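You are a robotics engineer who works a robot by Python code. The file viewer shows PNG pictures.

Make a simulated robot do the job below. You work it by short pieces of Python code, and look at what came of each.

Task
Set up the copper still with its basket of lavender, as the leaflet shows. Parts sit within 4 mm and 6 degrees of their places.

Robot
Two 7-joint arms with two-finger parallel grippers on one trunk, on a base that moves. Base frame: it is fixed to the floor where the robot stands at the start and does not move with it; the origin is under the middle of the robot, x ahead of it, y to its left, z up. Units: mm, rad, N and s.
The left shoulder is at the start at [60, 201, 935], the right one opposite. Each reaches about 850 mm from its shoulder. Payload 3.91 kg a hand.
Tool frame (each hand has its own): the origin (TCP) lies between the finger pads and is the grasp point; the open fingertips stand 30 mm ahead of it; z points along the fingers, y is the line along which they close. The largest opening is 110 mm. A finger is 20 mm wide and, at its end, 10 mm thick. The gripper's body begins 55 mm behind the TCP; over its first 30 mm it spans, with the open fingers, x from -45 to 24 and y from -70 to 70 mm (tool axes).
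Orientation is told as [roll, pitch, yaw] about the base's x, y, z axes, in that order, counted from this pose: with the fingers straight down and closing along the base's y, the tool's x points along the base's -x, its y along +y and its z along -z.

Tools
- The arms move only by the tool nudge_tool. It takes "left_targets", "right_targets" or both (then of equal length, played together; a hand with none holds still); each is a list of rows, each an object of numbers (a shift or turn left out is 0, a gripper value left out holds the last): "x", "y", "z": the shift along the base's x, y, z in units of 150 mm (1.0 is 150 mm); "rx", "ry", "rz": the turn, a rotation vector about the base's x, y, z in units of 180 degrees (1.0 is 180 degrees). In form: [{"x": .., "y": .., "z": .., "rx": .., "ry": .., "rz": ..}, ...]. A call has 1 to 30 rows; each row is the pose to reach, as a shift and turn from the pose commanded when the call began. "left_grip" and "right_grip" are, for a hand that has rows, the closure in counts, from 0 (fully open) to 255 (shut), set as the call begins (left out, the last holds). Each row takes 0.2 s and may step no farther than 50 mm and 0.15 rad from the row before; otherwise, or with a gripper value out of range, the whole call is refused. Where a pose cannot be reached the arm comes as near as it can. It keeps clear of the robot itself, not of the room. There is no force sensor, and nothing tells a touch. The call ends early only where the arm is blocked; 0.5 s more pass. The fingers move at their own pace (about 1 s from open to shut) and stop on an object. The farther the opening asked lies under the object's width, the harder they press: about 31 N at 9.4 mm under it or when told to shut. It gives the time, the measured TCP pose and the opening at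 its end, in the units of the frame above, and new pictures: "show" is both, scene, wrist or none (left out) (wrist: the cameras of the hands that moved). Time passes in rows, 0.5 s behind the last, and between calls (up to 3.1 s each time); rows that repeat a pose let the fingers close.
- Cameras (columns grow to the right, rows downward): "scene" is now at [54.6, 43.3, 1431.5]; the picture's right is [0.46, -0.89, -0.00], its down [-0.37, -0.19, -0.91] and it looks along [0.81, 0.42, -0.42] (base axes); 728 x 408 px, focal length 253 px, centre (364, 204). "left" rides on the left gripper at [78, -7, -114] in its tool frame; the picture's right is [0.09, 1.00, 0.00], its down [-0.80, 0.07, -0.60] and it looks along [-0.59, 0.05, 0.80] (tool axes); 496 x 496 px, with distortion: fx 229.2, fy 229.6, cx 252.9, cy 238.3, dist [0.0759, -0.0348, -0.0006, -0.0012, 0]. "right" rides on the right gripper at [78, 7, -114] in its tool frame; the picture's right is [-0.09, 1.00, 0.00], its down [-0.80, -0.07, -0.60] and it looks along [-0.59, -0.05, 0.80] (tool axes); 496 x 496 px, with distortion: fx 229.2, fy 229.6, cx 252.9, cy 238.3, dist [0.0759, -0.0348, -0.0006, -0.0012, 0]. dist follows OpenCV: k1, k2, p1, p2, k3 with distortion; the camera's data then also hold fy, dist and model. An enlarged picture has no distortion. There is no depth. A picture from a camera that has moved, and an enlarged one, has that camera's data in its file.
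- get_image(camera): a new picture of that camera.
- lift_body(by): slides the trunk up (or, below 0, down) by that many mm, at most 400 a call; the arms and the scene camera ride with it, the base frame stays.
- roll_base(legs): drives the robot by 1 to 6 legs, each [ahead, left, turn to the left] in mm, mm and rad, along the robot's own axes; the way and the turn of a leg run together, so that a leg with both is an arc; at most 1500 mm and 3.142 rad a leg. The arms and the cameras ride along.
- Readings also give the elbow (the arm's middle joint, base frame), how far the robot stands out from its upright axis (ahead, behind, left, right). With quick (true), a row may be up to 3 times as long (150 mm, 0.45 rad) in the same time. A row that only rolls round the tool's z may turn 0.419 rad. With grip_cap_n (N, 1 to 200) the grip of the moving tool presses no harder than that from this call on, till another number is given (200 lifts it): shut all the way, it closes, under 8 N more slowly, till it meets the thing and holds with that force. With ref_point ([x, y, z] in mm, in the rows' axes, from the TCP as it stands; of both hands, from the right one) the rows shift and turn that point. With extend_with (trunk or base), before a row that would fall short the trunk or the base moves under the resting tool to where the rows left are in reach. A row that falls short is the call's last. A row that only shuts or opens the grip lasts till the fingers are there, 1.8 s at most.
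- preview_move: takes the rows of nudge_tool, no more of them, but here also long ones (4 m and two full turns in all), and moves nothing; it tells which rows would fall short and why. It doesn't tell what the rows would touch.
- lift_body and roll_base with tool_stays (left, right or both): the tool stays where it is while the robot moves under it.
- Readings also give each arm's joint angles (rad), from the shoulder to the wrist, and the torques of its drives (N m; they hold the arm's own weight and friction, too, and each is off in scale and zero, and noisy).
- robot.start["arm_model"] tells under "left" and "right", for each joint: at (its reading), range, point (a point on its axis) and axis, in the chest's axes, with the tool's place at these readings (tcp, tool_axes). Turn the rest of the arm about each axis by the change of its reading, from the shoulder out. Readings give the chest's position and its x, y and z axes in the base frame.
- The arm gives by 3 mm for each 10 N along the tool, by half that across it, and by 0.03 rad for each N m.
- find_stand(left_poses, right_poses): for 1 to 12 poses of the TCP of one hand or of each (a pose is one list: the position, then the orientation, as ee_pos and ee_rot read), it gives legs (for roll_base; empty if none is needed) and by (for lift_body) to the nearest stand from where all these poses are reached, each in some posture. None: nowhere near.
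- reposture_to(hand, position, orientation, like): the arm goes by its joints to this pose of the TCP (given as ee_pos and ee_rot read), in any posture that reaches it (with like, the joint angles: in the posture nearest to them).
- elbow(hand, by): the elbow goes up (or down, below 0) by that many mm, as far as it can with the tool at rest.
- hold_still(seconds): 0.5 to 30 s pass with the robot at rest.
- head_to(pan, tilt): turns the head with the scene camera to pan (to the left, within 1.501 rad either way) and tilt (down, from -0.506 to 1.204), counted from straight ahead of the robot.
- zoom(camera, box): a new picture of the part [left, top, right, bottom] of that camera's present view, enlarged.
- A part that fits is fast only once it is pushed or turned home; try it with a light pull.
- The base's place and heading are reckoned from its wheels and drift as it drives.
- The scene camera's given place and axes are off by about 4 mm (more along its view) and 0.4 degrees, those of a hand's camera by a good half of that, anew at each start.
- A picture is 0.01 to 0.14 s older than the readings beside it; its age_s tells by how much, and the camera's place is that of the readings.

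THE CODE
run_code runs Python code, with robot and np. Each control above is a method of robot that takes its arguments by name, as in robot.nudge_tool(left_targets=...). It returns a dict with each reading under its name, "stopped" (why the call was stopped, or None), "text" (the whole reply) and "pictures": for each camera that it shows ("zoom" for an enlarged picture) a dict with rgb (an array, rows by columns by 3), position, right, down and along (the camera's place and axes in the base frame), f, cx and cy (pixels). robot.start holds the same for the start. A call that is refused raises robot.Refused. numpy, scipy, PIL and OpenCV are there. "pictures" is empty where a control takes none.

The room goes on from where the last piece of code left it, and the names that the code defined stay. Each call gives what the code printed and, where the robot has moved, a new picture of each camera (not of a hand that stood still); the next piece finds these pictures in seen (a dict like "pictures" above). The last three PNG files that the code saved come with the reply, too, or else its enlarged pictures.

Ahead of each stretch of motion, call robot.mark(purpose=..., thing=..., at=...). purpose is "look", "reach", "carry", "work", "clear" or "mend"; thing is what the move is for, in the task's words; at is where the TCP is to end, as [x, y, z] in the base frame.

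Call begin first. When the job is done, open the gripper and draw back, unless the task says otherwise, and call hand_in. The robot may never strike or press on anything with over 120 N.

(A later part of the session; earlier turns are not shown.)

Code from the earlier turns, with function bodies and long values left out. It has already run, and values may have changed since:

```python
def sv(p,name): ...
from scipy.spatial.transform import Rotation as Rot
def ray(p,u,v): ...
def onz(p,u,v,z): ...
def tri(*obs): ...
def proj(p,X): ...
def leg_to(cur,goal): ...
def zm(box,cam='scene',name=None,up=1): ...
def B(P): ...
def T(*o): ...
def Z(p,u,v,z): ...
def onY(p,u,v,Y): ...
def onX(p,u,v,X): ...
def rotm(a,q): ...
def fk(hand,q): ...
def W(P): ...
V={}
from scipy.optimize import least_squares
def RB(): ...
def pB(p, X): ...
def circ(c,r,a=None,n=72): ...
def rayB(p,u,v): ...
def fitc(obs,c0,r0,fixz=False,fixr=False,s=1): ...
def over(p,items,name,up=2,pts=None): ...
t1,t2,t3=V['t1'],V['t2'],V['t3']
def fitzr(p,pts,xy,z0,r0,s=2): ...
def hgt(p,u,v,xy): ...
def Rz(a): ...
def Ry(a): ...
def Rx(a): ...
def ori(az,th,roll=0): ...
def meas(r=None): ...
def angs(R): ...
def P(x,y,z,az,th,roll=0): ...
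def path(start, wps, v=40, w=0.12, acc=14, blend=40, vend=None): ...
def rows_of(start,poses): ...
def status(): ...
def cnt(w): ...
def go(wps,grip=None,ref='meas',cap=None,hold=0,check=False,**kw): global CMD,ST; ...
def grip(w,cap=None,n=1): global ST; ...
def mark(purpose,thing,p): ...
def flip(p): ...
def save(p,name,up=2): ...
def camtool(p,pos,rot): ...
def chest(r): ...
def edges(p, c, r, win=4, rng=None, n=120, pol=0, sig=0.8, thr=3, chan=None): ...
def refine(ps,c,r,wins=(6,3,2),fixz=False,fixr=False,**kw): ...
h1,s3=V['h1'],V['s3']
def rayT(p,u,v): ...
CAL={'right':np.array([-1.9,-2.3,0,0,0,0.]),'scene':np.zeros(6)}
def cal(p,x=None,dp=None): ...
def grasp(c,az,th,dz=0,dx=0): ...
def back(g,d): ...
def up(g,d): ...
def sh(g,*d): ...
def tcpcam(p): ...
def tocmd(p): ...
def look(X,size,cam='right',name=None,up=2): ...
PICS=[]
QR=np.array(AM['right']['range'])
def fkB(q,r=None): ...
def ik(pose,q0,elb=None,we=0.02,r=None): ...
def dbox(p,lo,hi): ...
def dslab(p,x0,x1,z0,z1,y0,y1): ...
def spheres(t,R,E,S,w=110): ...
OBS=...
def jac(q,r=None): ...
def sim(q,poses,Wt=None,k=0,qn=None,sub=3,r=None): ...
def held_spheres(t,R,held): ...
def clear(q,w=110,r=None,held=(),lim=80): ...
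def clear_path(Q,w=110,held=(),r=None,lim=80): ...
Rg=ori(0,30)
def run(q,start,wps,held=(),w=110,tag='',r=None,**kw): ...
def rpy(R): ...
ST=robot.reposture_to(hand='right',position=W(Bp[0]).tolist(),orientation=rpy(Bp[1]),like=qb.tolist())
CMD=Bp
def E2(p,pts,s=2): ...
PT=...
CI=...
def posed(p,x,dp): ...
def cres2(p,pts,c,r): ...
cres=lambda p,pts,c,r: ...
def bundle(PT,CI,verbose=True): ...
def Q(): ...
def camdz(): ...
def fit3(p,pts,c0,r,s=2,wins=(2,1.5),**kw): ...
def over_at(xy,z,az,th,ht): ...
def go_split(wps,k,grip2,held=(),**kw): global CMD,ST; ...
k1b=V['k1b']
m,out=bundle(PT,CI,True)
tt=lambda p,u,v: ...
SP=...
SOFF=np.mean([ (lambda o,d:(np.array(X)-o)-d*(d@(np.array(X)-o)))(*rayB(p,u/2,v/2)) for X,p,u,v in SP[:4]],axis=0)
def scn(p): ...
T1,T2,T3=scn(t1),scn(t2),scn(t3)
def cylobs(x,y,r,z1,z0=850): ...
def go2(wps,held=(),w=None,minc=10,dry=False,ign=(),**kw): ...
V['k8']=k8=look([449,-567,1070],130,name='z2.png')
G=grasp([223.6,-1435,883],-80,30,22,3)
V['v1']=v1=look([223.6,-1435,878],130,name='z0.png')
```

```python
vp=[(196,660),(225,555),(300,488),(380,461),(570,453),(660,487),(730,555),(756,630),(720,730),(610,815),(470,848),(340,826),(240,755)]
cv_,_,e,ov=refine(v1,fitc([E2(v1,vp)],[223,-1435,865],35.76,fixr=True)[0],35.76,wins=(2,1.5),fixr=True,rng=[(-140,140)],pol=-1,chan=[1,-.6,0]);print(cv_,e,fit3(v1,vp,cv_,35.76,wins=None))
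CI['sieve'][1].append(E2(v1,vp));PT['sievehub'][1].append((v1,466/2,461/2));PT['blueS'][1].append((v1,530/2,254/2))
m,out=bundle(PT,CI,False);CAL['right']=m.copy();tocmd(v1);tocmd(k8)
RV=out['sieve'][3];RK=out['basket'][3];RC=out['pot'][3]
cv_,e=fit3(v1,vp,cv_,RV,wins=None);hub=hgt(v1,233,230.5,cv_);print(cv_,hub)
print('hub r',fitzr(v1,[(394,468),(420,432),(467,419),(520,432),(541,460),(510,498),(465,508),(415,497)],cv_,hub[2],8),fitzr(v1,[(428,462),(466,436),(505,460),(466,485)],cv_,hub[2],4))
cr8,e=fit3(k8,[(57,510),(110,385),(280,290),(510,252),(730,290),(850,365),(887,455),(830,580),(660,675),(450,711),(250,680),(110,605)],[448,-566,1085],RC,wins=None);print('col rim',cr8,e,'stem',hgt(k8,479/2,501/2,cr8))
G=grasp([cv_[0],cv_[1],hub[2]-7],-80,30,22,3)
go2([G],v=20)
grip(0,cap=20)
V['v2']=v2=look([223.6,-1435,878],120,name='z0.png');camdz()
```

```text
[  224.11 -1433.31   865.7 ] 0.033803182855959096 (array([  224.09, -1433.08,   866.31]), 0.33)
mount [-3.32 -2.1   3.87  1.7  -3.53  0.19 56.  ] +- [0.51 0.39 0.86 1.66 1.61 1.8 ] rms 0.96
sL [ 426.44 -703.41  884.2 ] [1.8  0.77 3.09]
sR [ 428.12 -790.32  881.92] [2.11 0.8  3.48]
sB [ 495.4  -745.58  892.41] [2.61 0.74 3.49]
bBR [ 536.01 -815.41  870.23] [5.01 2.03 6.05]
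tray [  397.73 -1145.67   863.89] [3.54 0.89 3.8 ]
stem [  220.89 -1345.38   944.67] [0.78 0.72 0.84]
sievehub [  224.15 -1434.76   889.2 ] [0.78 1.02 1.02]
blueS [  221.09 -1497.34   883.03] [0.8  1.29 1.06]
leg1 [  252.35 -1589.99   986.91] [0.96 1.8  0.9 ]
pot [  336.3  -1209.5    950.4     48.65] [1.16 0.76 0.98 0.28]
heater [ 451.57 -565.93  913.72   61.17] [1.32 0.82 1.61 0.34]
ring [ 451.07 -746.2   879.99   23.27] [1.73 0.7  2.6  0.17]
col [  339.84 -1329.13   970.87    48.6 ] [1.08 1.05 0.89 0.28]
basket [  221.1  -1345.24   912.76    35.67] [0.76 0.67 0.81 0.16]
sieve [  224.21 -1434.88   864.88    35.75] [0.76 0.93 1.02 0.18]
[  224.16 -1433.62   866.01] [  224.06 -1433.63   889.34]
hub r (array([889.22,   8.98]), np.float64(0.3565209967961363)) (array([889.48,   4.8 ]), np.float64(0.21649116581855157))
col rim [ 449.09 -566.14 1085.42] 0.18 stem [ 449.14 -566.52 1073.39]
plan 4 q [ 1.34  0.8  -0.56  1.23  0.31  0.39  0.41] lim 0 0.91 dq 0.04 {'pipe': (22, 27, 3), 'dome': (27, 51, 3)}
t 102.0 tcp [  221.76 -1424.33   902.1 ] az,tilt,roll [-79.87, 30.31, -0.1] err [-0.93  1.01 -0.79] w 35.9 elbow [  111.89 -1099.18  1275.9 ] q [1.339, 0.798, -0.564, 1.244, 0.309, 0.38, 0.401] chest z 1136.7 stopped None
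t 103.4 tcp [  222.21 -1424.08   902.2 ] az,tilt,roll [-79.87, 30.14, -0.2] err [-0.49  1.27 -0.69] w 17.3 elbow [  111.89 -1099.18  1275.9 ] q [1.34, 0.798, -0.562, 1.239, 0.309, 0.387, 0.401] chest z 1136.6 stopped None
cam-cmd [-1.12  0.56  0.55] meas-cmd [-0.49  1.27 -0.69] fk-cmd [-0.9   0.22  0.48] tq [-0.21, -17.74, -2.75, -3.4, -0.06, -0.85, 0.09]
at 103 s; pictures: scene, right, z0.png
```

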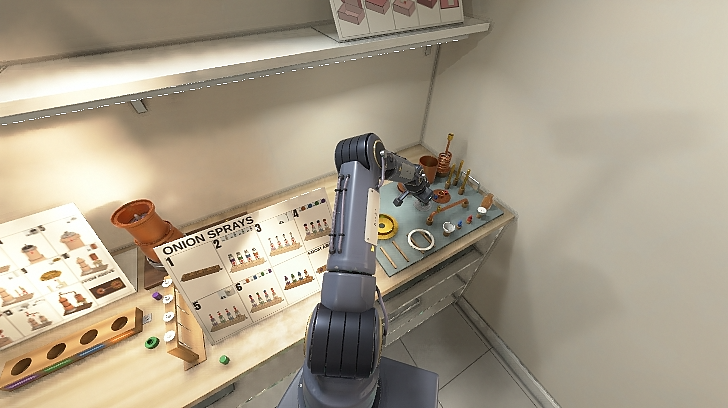

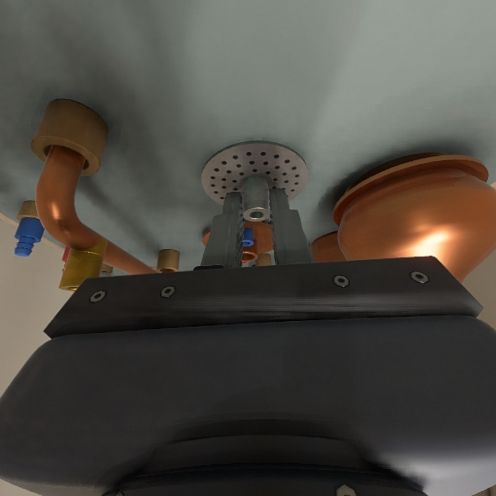

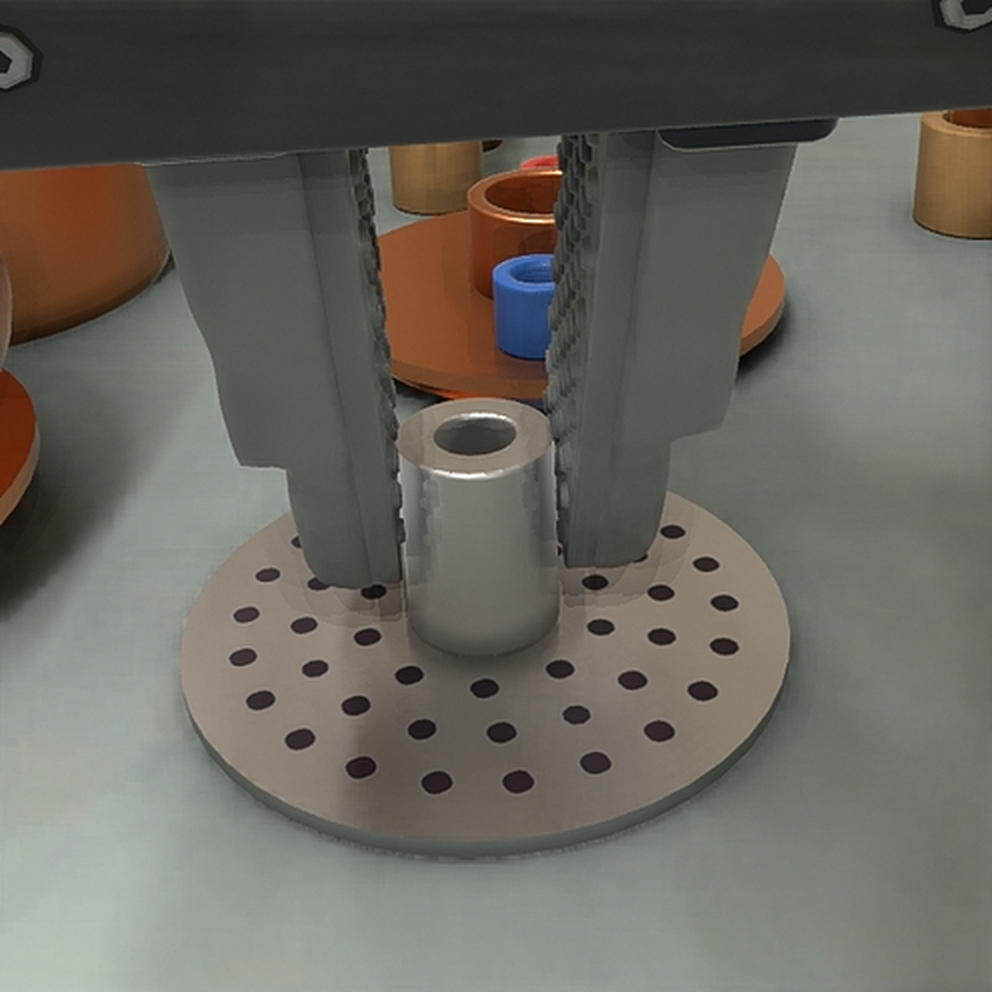

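```python
vp2=[(180,655),(205,575),(290,514),(670,493),(760,555),(790,630),(745,735),(620,815),(470,840),(330,818),(225,750)]
cv2,e=fit3(v2,vp2,cv_,RV,wins=None);HT=CMD[1].T@(cv2-CMD[0]);print(cv2,e,HT,hgt(v2,476/2,434/2,cv2))
STK=np.array([448.5,-566.0])
Hv=over_at(STK,1085.5+12,10,30,HT);print(Hv[0])
HV=[(*(Rg.T@np.array([9+25*np.cos(a),25*np.sin(a),-34])),10) for a in np.arange(6)*np.pi/3]
mark('carry','sieve disc onto the basket',sh(Hv,0,0,-53))
go2([up(CMD,110),P(400,-1200,1070,-45,30),P(450,-930,1110,-20,30),P(436,-720,1135,0,30),Hv,sh(Hv,0,0,-9)],HV,blend=[50,70,60,40,4],v=46,ign=('stackL',),minc=5)
V['v3']=v3=look([449,-566,1090],130,name='z0.png');camdz()
```

```text
[  224.61 -1436.15   863.92] 0.3 [ 9.98  0.01 39.23] [  224.5  -1436.16   887.92]
[ 437.7  -567.91 1136.47]
plan 26 q [-0.11  0.91 -0.43  0.77 -0.28  0.99  0.54] lim 3 0.72 dq 0.13 {'pipe': (26, 27, 0), 'dome': (29, 56, 0), 'onion': (32, 45, 10), 'shelf': (19, 21, 23), 'stackL': (5, 56, 22)}
t 109.6 tcp [ 438.31 -566.86 1127.7 ] az,tilt,roll [9.85, 30.2, -0.2] err [0.61 1.05 0.23] w 17.3 elbow [  84.21 -768.11 1345.4 ] q [-0.117, 0.897, -0.435, 0.787, -0.278, 0.983, 0.546] chest z 1137.0 stopped None
cam-cmd [1.41 0.19 1.08] meas-cmd [0.61 1.05 0.23] fk-cmd [-1.39 -0.93  3.14] tq [-8.8, -17.55, 0.17, -4.91, -0.24, -0.89, 0.06]
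at 110 s; pictures: scene, right, z0.png
```

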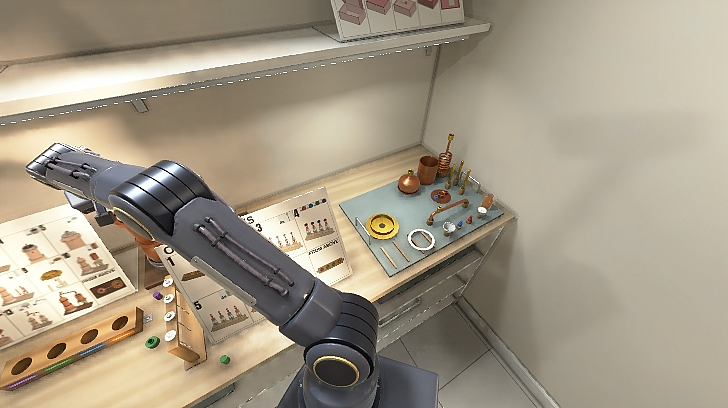

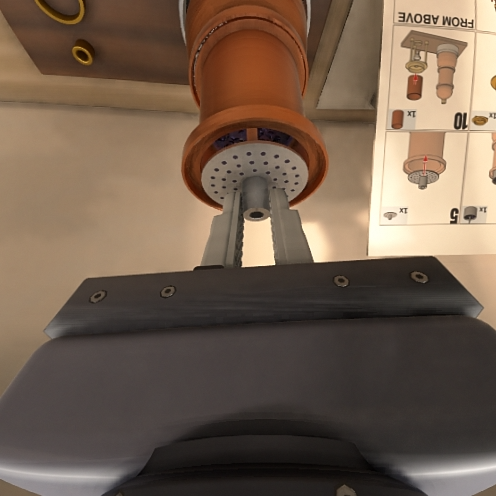

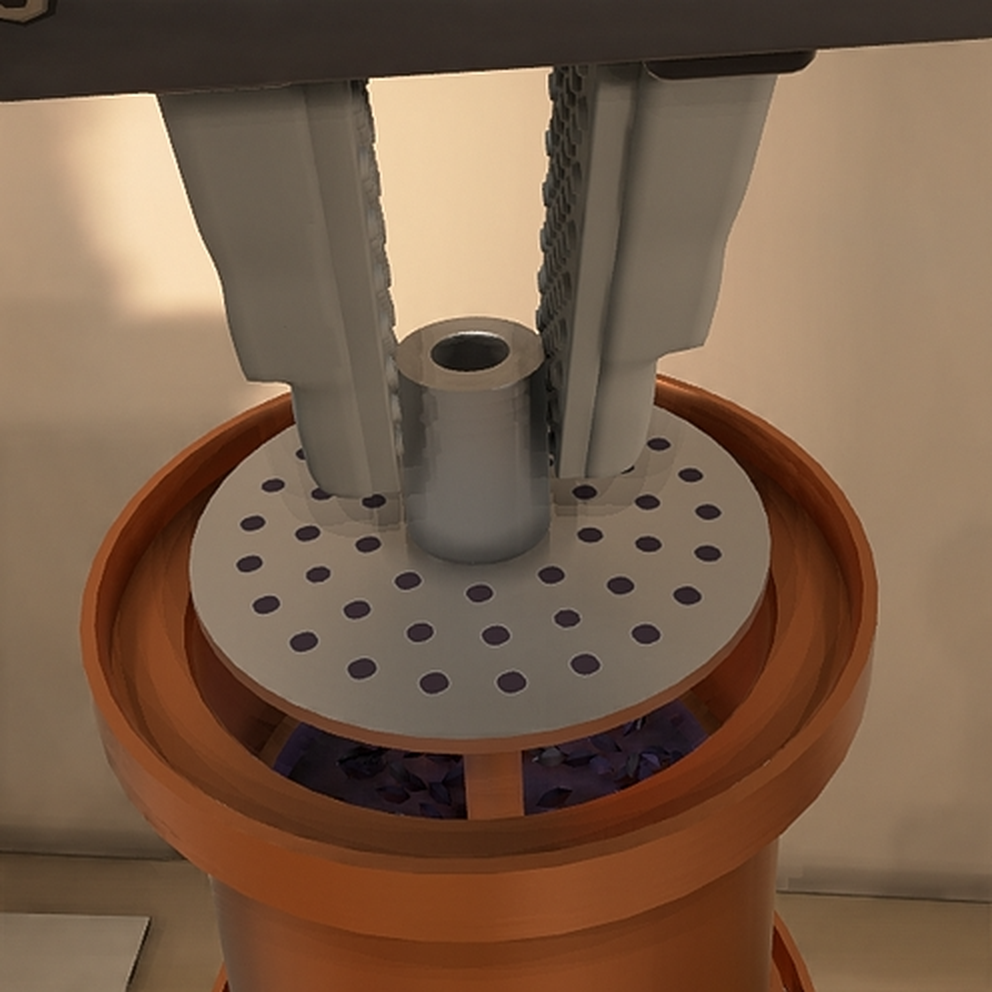

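```python
cv3,_,e,o=refine(v3,CMD[0]+CMD[1]@HT,RV,wins=(5,2,1.5),fixr=True,rng=[(-135,135)],pol=-1,chan=[-.5,0,1]);print('disc',cv3,e)
rp=[(290,392),(170,458),(100,545),(80,630),(100,720),(200,815),(330,862),(460,874),(620,852),(760,785),(855,690),(877,600),(845,500),(770,428),(660,375)]
cr3,e=fit3(v3,rp,[449,-566,1085],RC,wins=None);print('rim',cr3,e)
print('bore',fit3(v3,[(186,620),(200,700),(270,772),(370,810),(480,820),(600,800),(710,740),(770,655),(775,600)],cr3-[0,0,6],37.3,wins=None))
print('stem lateral',hgt(v3,494/2,790/2,cr3))
```

```text
disc [ 447.99 -566.03 1088.91] 0.047299844919691865
rim [ 448.26 -565.55 1085.09] 0.16
bore (array([ 448.2 , -565.72, 1079.  ]), 0.1)
stem lateral [ 448.34 -566.16 1042.34]
at 110 s; pictures: none, as the robot has not moved
```

```python
go2([sh(CMD,0.3,0.1,-47)],v=10,acc=6,vend=4,ign=('stackL',))
V['v4']=v4=look([449,-566,1075],130,name='z0.png');camdz()
```

```text
plan 7 q [-0.1   0.94 -0.44  0.86 -0.28  0.87  0.57] lim 3 0.75 dq 0.02 {'shelf': (30, 21, 0)}
t 111.4 tcp [ 439.18 -567.55 1082.2 ] az,tilt,roll [9.83, 30.54, -0.05] err [1.19 0.26 1.73] w 17.3 elbow [  85.67 -763.88 1335.9 ] q [-0.106, 0.93, -0.445, 0.876, -0.286, 0.855, 0.581] chest z 1136.9 stopped None
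cam-cmd [ 1.48 -0.18  4.04] meas-cmd [1.19 0.26 1.73] fk-cmd [-0.44 -0.95  4.55] tq [-6.85, -14.69, 0.42, -3.74, 0.1, 0.13, -0.02]
at 111 s; pictures: scene, right, z0.png
```

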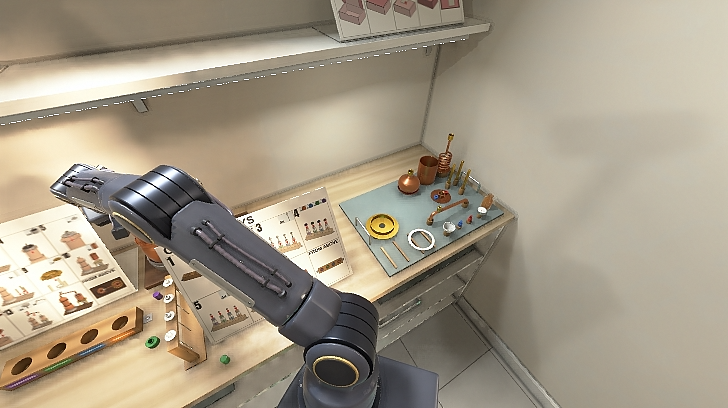

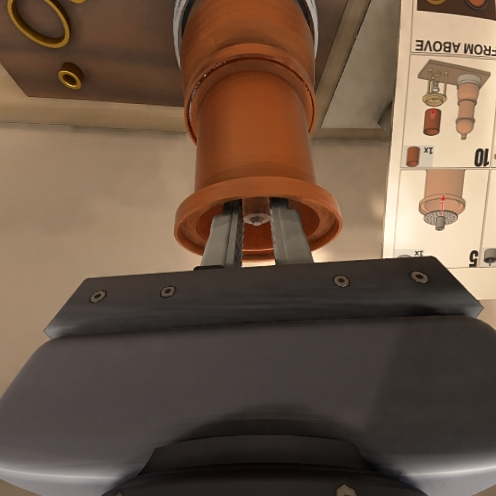

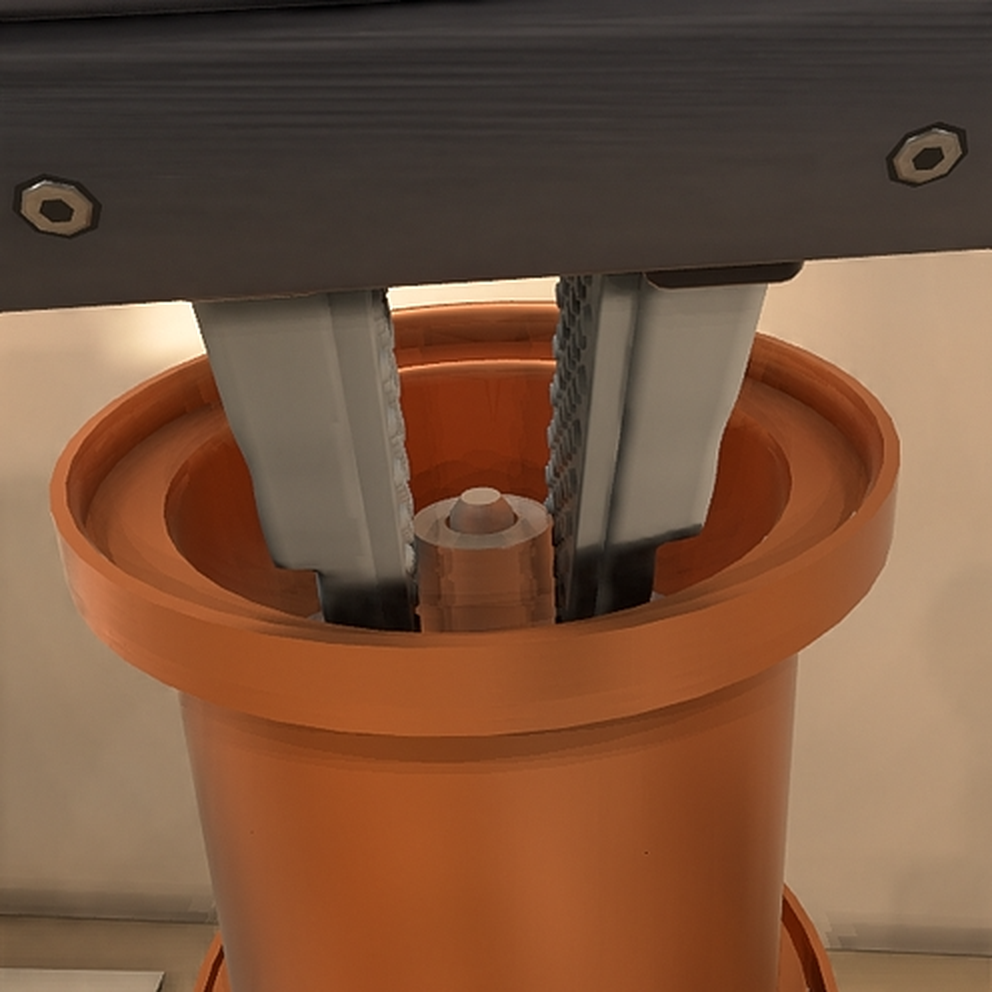

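```python
mark('clear','sieve disc',up(CMD,52))
go2([sh(CMD,0,0,1.5)],v=5,acc=5,grip=24,ign=('stackL',),hold=1)
go2([sh(CMD,-4,0,50)],v=25,ign=('stackL',))
V['v5']=v5=look([449,-567,1070],130,name='z2.png')
OBS['funnel']=cylobs(65,-1415,22,907)
G=grasp([85.5,-1316,870],15,26,30,5)
mark('reach','second gasket',G)
go2([P(440,-700,1128,5,28),P(455,-920,1100,-5,26),P(410,-1190,1080,-10,26),P(200,-1320,1030,8,26),up(G,42)],grip=102,blend=[50,60,70,60],v=48,ign=('stackL',))
V['g7']=g7=look([86,-1316,874],140,name='z0.png');camdz()
V['g7b']=look([100,-1430,890],200,name='z1.png')
```

```text
plan 1 q [-0.1   0.94 -0.44  0.86 -0.28  0.87  0.57] lim 3 0.82 dq 0.02 {}
t 112.3 tcp [ 438.07 -568.4  1081.1 ] az,tilt,roll [9.88, 29.85, -0.25] err [ 0.07 -0.59 -0.87] w 24.0 elbow [  90.65 -763.62 1337.6 ] q [-0.103, 0.932, -0.44, 0.867, -0.281, 0.873, 0.574] chest z 1137.0 stopped None
plan 4 q [-0.12  0.89 -0.43  0.79 -0.28  0.99  0.54] lim 3 0.75 dq 0.05 {'shelf': (25, 21, 3)}
t 113.5 tcp [ 434.89 -569.34 1132.4 ] az,tilt,roll [9.88, 29.74, -0.25] err [ 0.89 -1.53  0.43] w 24.0 elbow [  83.08 -771.51 1347.2 ] q [-0.122, 0.887, -0.435, 0.792, -0.278, 0.993, 0.545] chest z 1137.0 stopped None
plan 25 q [ 2.03  0.51 -0.07  1.65  0.9   0.89 -2.2 ] lim 0 0.22 dq 0.23 {'shelf': (22, 21, 3), 'stackL': (11, 51, 3), 'onion': (30, 45, 12), 'pipe': (13, 47, 22), 'funnel': (25, 47, 24)}
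t 119.0 tcp [   77.68 -1320.8    942.1 ] az,tilt,roll [14.88, 26.07, 0.21] err [ 0.54 -2.55  0.94] w 102.1 elbow [   -9.77 -1138.5   1362.7 ] q [1.984, 0.503, -0.138, 1.651, 0.93, 0.923, -2.215] chest z 1135.5 stopped None
cam-cmd [-0.99 -2.67  2.02] meas-cmd [ 0.54 -2.55  0.94] fk-cmd [-1.54 -2.67  1.77] tq [2.25, -15.41, -1.03, -3.04, 0.27, 0.26, 0.11]
at 119 s; pictures: scene, right, z2.png, z0.png, z1.png
```

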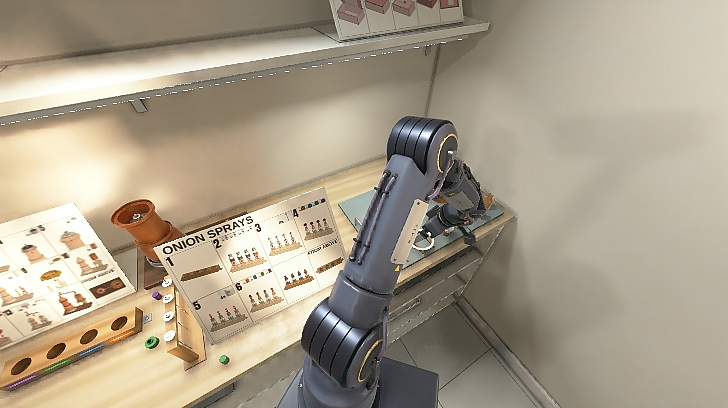

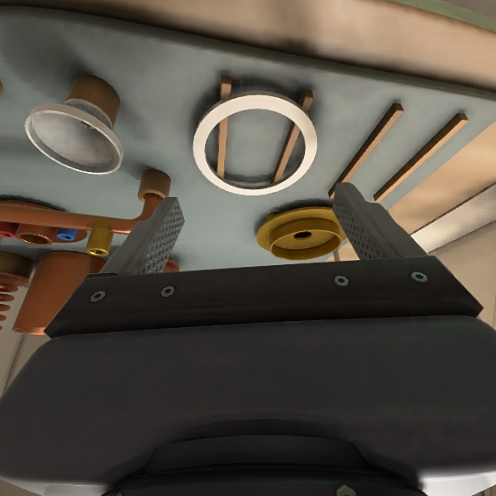

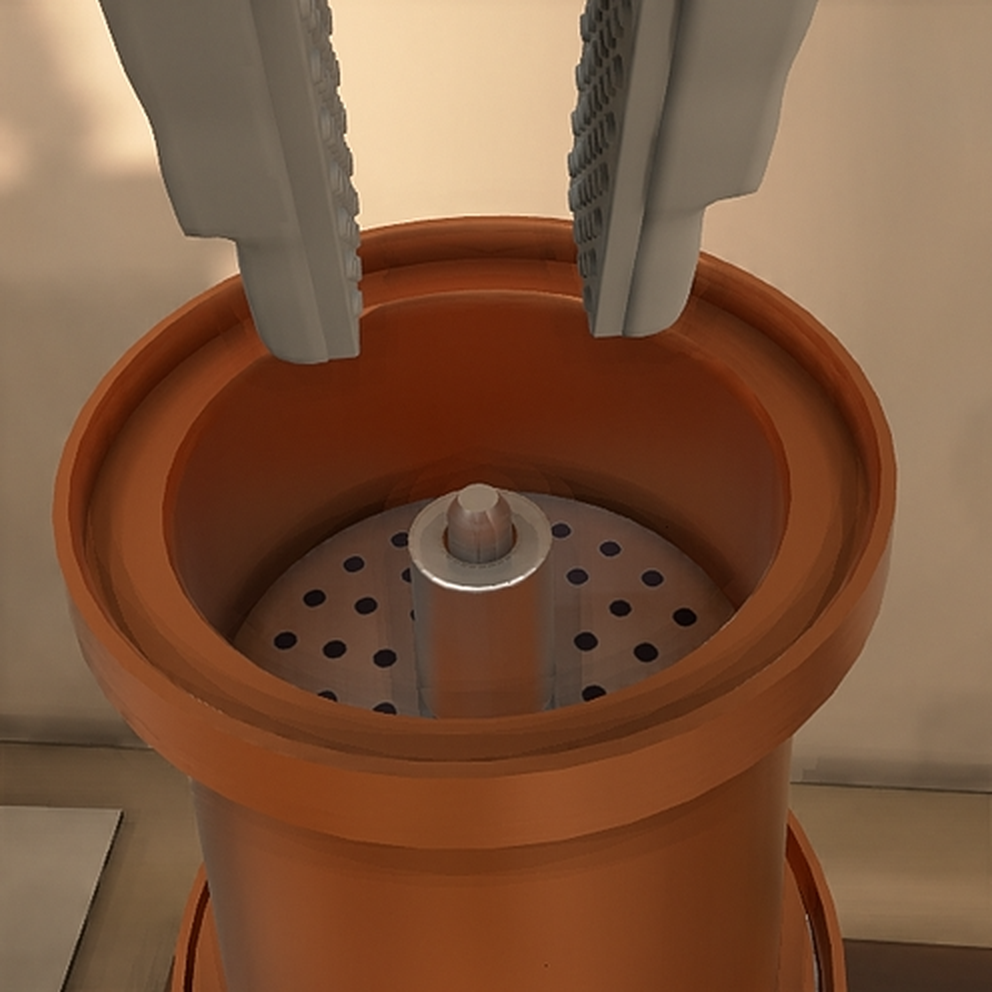

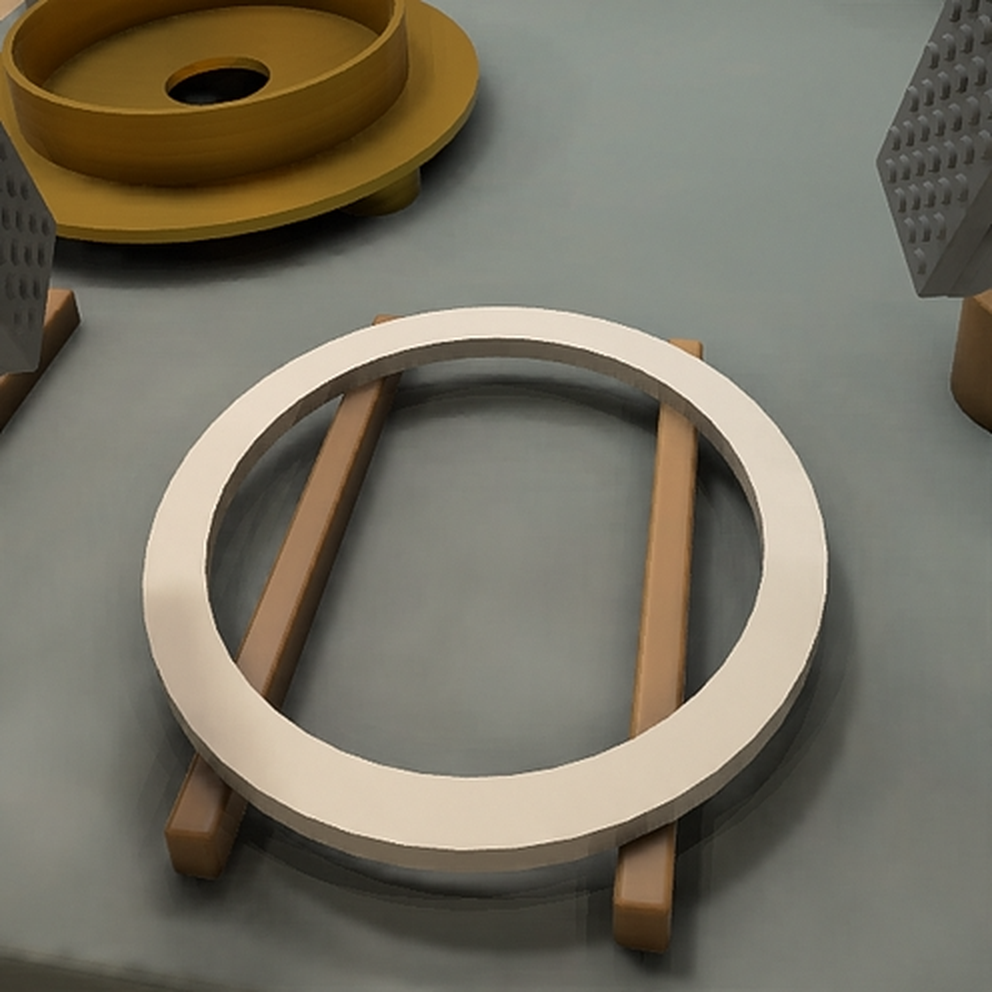

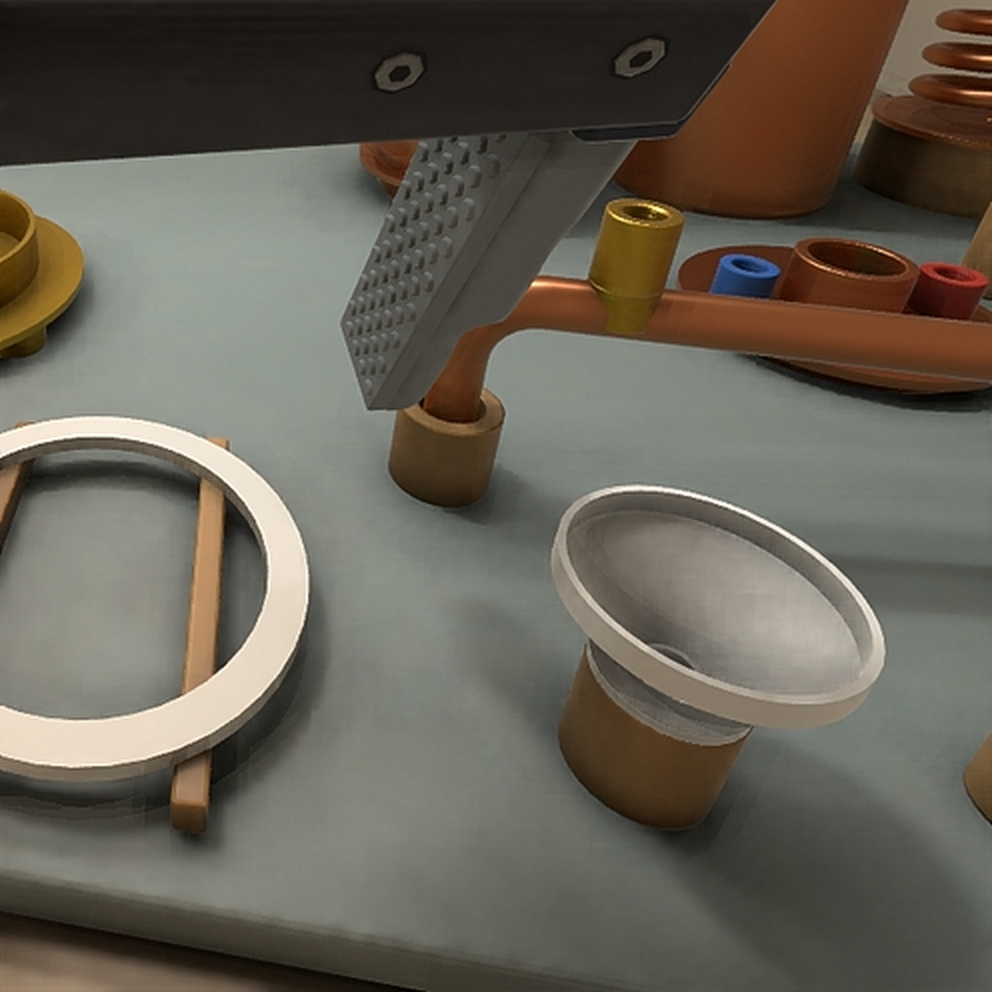

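```python
RG=45.3
gp=[(142,585),(180,465),(300,355),(490,306),(660,332),(780,440),(829,570),(785,705),(650,818),(470,851),(300,810),(180,705)]
cg,e=fit3(g7,gp,[86,-1316,874],RG,pol=-1);print(cg,e)
def errs():
    p=[x for x in PICS if x['t']==ST['time'] and x['cam']=='right'][-1]
    return (tcpcam(p)[0]+meas()[0]+fkB(Q())[0])/3-CMD[0]
E=errs();print(E)
ct=cg+0.6*E
G=grasp([ct[0],ct[1],ct[2]-4.0],15,26,30,5)
go2([G],v=20,ign=('pipe','funnel'))
grip(0,cap=10)
V['g8']=g8=look([86,-1316,874],140,name='z0.png');camdz()
cg8,_,e,o=refine(g8,ct,RG,wins=(8,3,1.5),pol=-1,fixr=True,rng=[(-60,60),(120,240)]);HT=CMD[1].T@(cg8-CMD[0]);print(cg8,e,HT)
```

```text
[   88.08 -1313.71   873.09] 0.04
[-0.66 -2.63  1.58]
plan 4 q [ 1.98  0.6  -0.1   1.65  0.99  0.84 -2.29] lim 0 0.27 dq 0.04 {}
t 120.9 tcp [   78.66 -1317.53   898.5 ] az,tilt,roll [14.83, 25.96, 0.21] err [-0.66  0.01 -0.7 ] w 102.1 elbow [   -7.44 -1159.4   1336.1 ] q [1.986, 0.6, -0.106, 1.646, 0.991, 0.846, -2.29] chest z 1135.5 stopped None
t 122.6 tcp [   80.18 -1318.05   899.1 ] az,tilt,roll [14.96, 25.96, 0.36] err [ 0.87 -0.51 -0.1 ] w 87.4 elbow [   -6.64 -1160.16  1337.1 ] q [1.983, 0.599, -0.108, 1.644, 0.986, 0.848, -2.281] chest z 1135.5 stopped None
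cam-cmd [ 0.29 -1.47  2.13] meas-cmd [ 0.87 -0.51 -0.1 ] fk-cmd [-0.96 -0.86  0.87] tq [2.47, -15.03, -0.62, -2.77, 0.27, 0.56, 0.06]
[   84.78 -1317.44   877.41] 0.21208739937561732 [ 4.79 -1.33 21.91]
at 123 s; pictures: scene, right, z0.png
```

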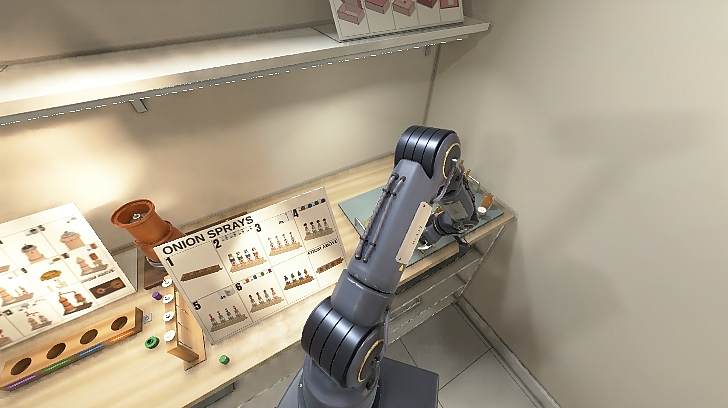

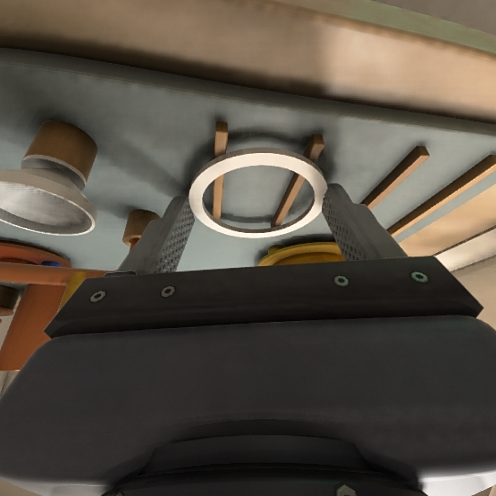

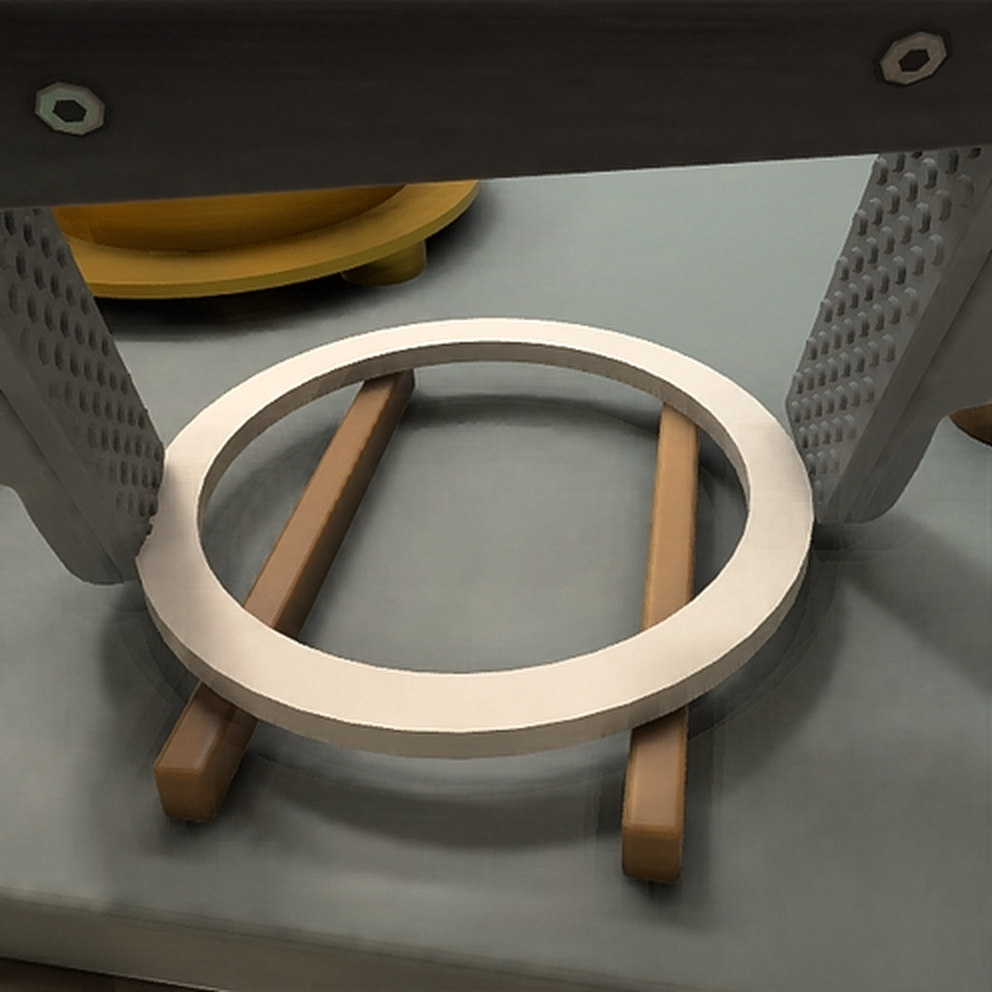

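```python
def tilted(p,c,rv):
    # picture moved into the frame in which the tilted circle is level
    R=Rot.from_rotvec([rv[0],rv[1],0]).as_matrix();q={k:v for k,v in p.items()}
    q['position']=W(np.array(c)+R.T@(B(p['position'])-c))
    for k in('right','down','along'):q[k]=RB().T@R.T@RB()@p[k]
    return q
def fitt(obs,c0,s=2):
    # obs: (pic, pts, radius, dz); free centre and tilt
    def f(x): return np.concatenate([cres(tilted(p,x[:3],x[3:]),np.array(pts)/s,x[:3]+[0,0,dz],r) for p,pts,r,dz in obs])
    S=least_squares(f,[*c0,0,0],loss='soft_l1',f_scale=.3,x_scale=[1,1,1,.01,.01]);n=Rot.from_rotvec([*S.x[3:],0]).apply([0,0,1])
    return S.x[:3],n,round(float(np.sqrt(np.mean(S.fun**2))),2),S.x[3:]
def ring_fit(p,c,rv,ro=45.3,ri=37.2):
    for w in(4,2,1.5):
        q=tilted(p,c,rv);a=edges(q,c,ro,win=w,pol=-1,rng=[(-60,60),(120,240)]);b=edges(q,c,ri,win=w,pol=1,rng=[(-85,85)])
        c,n,e,rv=fitt([(p,a,ro,0),(p,b,ri,0)],c,s=1)
    return c,n,e,rv
op=[(138,570),(175,430),(300,345),(490,317),(650,340),(770,415),(812,515),(770,630),(630,708),(450,733),(280,702),(175,637)]
ip=[(195,515),(240,422),(360,358),(500,340),(640,367),(725,430),(750,500),(700,598),(590,657),(460,673),(320,650),(225,588)]
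c,n,e,rv=fitt([(g8,op,45.3,0),(g8,ip,37.2,0)],cg8);c,n,e,rv=ring_fit(g8,c,rv);print(c,n,e,'tool',CMD[1].T@(c-CMD[0]),'tilt fwd/left deg',np.degrees(Rz(15).T@n)[:2])
c_,n_,e,_=ring_fit(g7,cg,[0,0]);print(c_,np.degrees(Rz(15).T@n_)[:2],e)
```

```text
[   91.37 -1312.61   874.91] [-0.   -0.01  1.  ] 0.04 tool [-0.97  1.64 27.49] tilt fwd/left deg [-0.21 -0.54]
[   88.01 -1313.75   873.12] [-0.09 -0.08] 0.05
at 123 s; pictures: none, as the robot has not moved
```

```python
HT=CMD[1].T@(c-CMD[0])
mark('carry','second gasket onto the column',[440,-569,1115])
go2([up(CMD,20)],v=12,acc=8,ign=('pipe','funnel'))
V['g9']=g9=look(CMD[0]+CMD[1]@HT,140,name='z0.png')
c,n,e,rv=ring_fit(g9,CMD[0]+CMD[1]@HT,rv);print(c,e,'tool',CMD[1].T@(c-CMD[0]),'tilt fwd/left deg',np.degrees(Rz(15).T@n)[:2])
```

```text
plan 3 q [ 1.98  0.55 -0.12  1.66  0.96  0.87 -2.26] lim 0 0.27 dq 0.03 {}
t 123.7 tcp [   77.7  -1317.04   918.4 ] az,tilt,roll [14.84, 25.96, 0.36] err [-1.62  0.49 -0.8 ] w 87.4 elbow [   -8.81 -1152.87  1352.9 ] q [1.981, 0.55, -0.122, 1.658, 0.962, 0.876, -2.25] chest z 1135.5 stopped None
[   91.3  -1312.67   894.96] 0.05 tool [-0.91  1.6  27.41] tilt fwd/left deg [-0.17 -0.51]
at 124 s; pictures: scene, right, z0.png
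```

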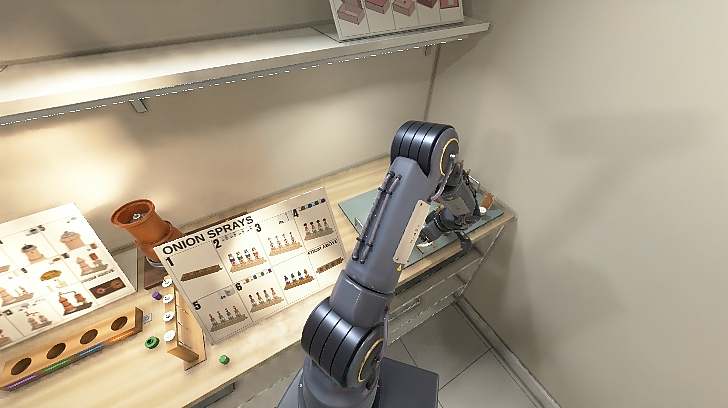

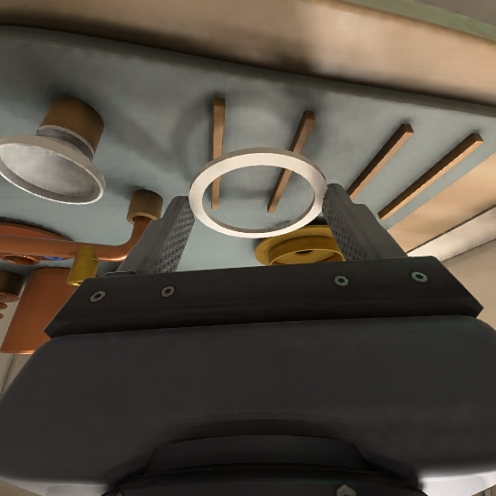

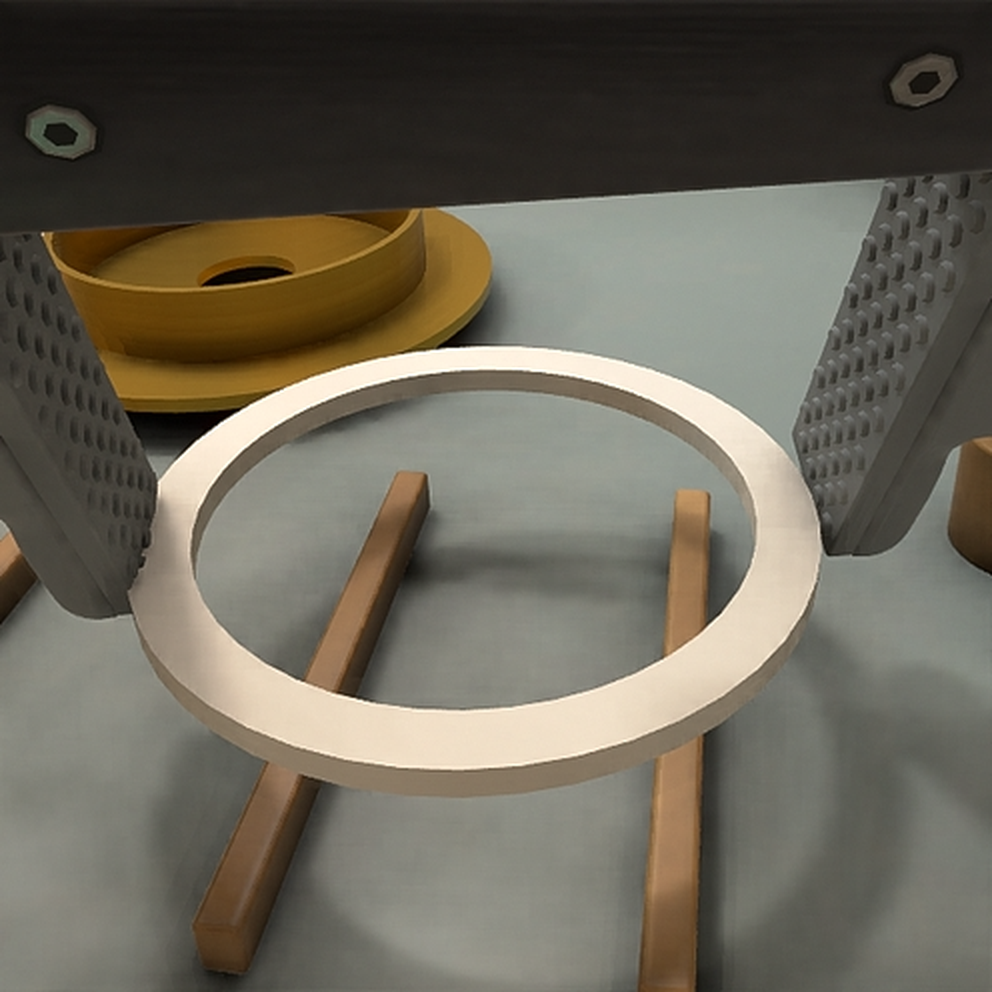

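```python
HT=CMD[1].T@(c-CMD[0]);RV2=rv
Hv=over_at(STK,1085.3+24,15,26,HT*[1,0.3,1]);print(Hv[0])
go2([up(CMD,70),P(200,-1320,1040,8,26),P(410,-1190,1085,-10,26),P(448,-920,1105,-3,26),P(434,-730,1132,10,26),Hv,sh(Hv,0,0,-7)],blend=[40,60,70,60,40,3],v=46,ign=('stackL','pipe','funnel'),minc=3)
V['g10']=g10=look([449,-566,1092],135,name='z0.png');camdz()
c,n,e,rv=ring_fit(g10,CMD[0]+CMD[1]@HT,rv);print(c,e,'tool',CMD[1].T@(c-CMD[0]),'tilt fwd/left deg',np.degrees(Rz(15).T@n)[:2])
```

```text
[ 436.23 -569.78 1133.54]
plan 27 q [-0.05  0.92 -0.35  0.7  -0.24  1.08  0.41] lim 0 0.27 dq 0.22 {'onion': (33, 45, 12), 'shelf': (12, 21, 24), 'stackL': (15, 51, 22)}
t 130.1 tcp [ 436.5 -569.8 1127.2] az,tilt,roll [15.13, 25.9, -0.1] err [ 0.27 -0.01  0.66] w 87.4 elbow [  94.61 -775.2  1335.5 ] q [-0.056, 0.902, -0.358, 0.721, -0.241, 1.068, 0.403] chest z 1136.0 stopped None
cam-cmd [-0.24 -2.25  1.47] meas-cmd [ 0.27 -0.01  0.66] fk-cmd [ 1.13 -2.72  2.51] tq [-8.82, -17.51, 0.25, -4.77, -0.15, -0.76, 0.05]
[ 448.24 -564.96 1102.15] 0.04 tool [-0.86  1.55 27.55] tilt fwd/left deg [-0.18 -0.27]
at 130 s; pictures: scene, right, z0.png
```

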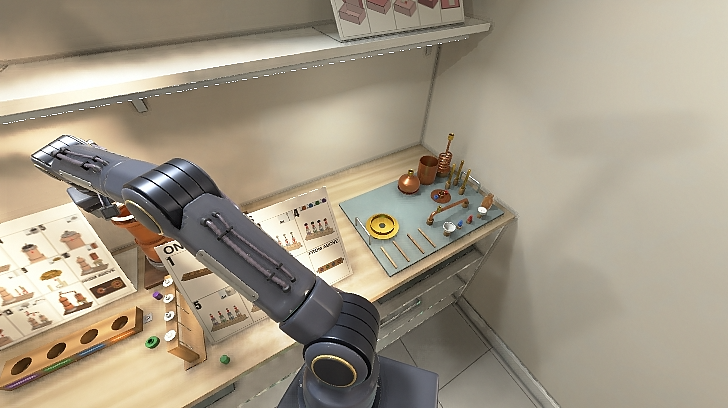

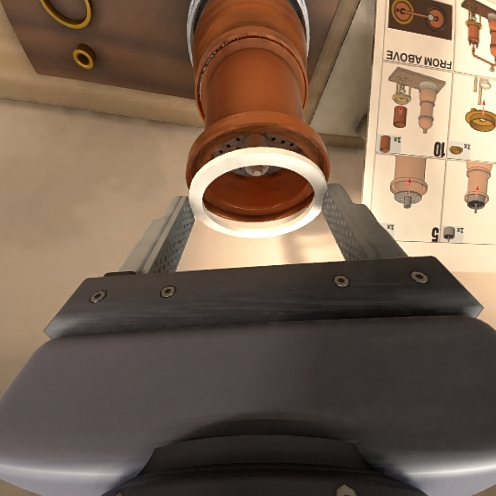

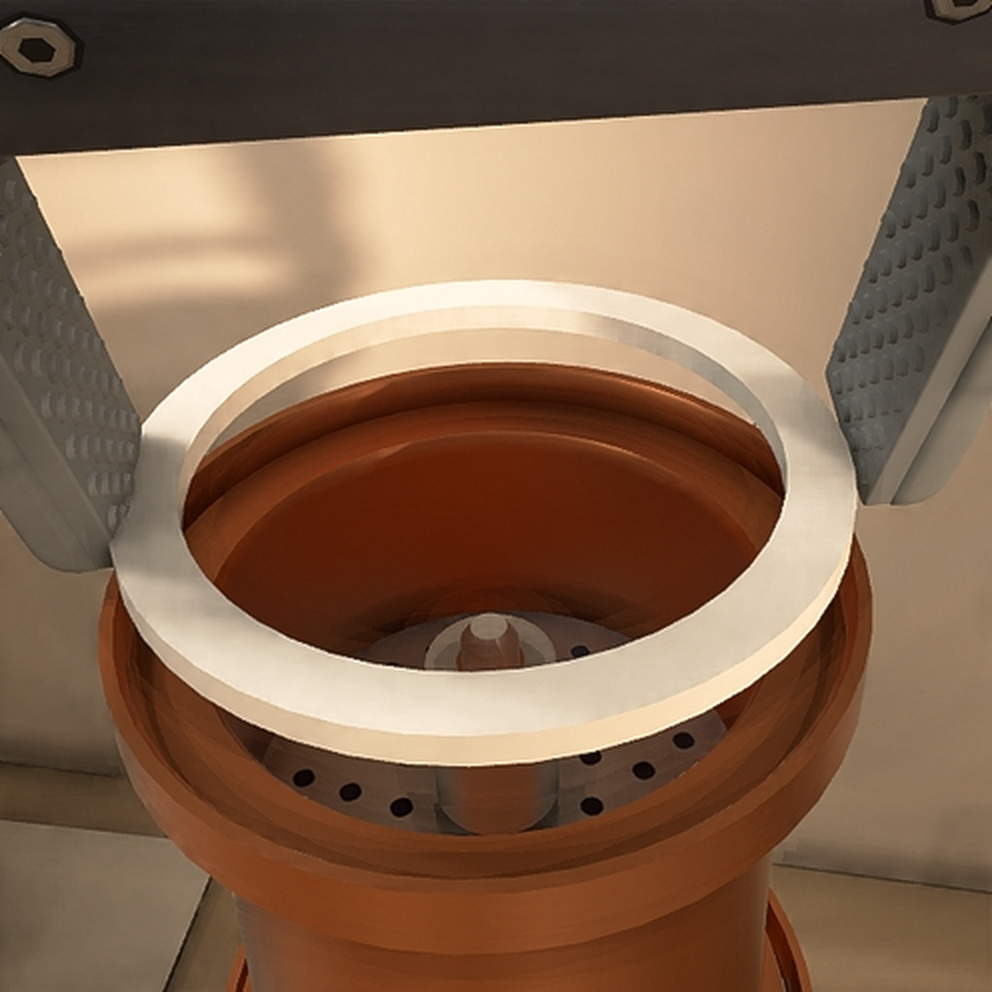

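```python
rp=[(112,580),(98,650),(125,745),(220,832),(350,878),(480,889),(630,866),(770,795),(855,695),(873,610),(858,535),(220,448),(350,383),(510,362),(650,380),(750,422)]
cr,e=fit3(g10,rp,[449,-566,1085],RC,wins=None);print('rim',cr,e)
ring=c-CMD[1][:,1]*1.1
d=cr-ring;print(d)
dz=-(CMD[0][2]-31.3-cr[2])+0.3;print(dz)
go2([sh(CMD,d[0],d[1],dz)],v=8,acc=8,ign=('stackL',))
V['g11']=g11=look([449,-566,1088],125,name='z0.png');camdz()
```

```text
rim [ 447.34 -564.95 1085.71] 0.2
[ -1.18   1.07 -16.44]
-9.222798378363859
plan 3 q [-0.06  0.91 -0.36  0.75 -0.24  1.04  0.42] lim 3 0.69 dq 0.01 {'shelf': (21, 21, 0)}
t 131.1 tcp [ 434.92 -568.92 1117.4 ] az,tilt,roll [15.13, 25.9, -0.1] err [-0.12 -0.21  0.09] w 87.4 elbow [  95.72 -774.49 1337.6 ] q [-0.059, 0.906, -0.361, 0.749, -0.244, 1.04, 0.415] chest z 1136.0 stopped None
cam-cmd [0.06 0.04 1.12] meas-cmd [-0.12 -0.21  0.09] fk-cmd [ 0.44 -2.2   1.38] tq [-8.72, -17.5, 0.46, -4.91, -0.14, -0.8, 0.11]
at 131 s; pictures: scene, right, z0.png
```

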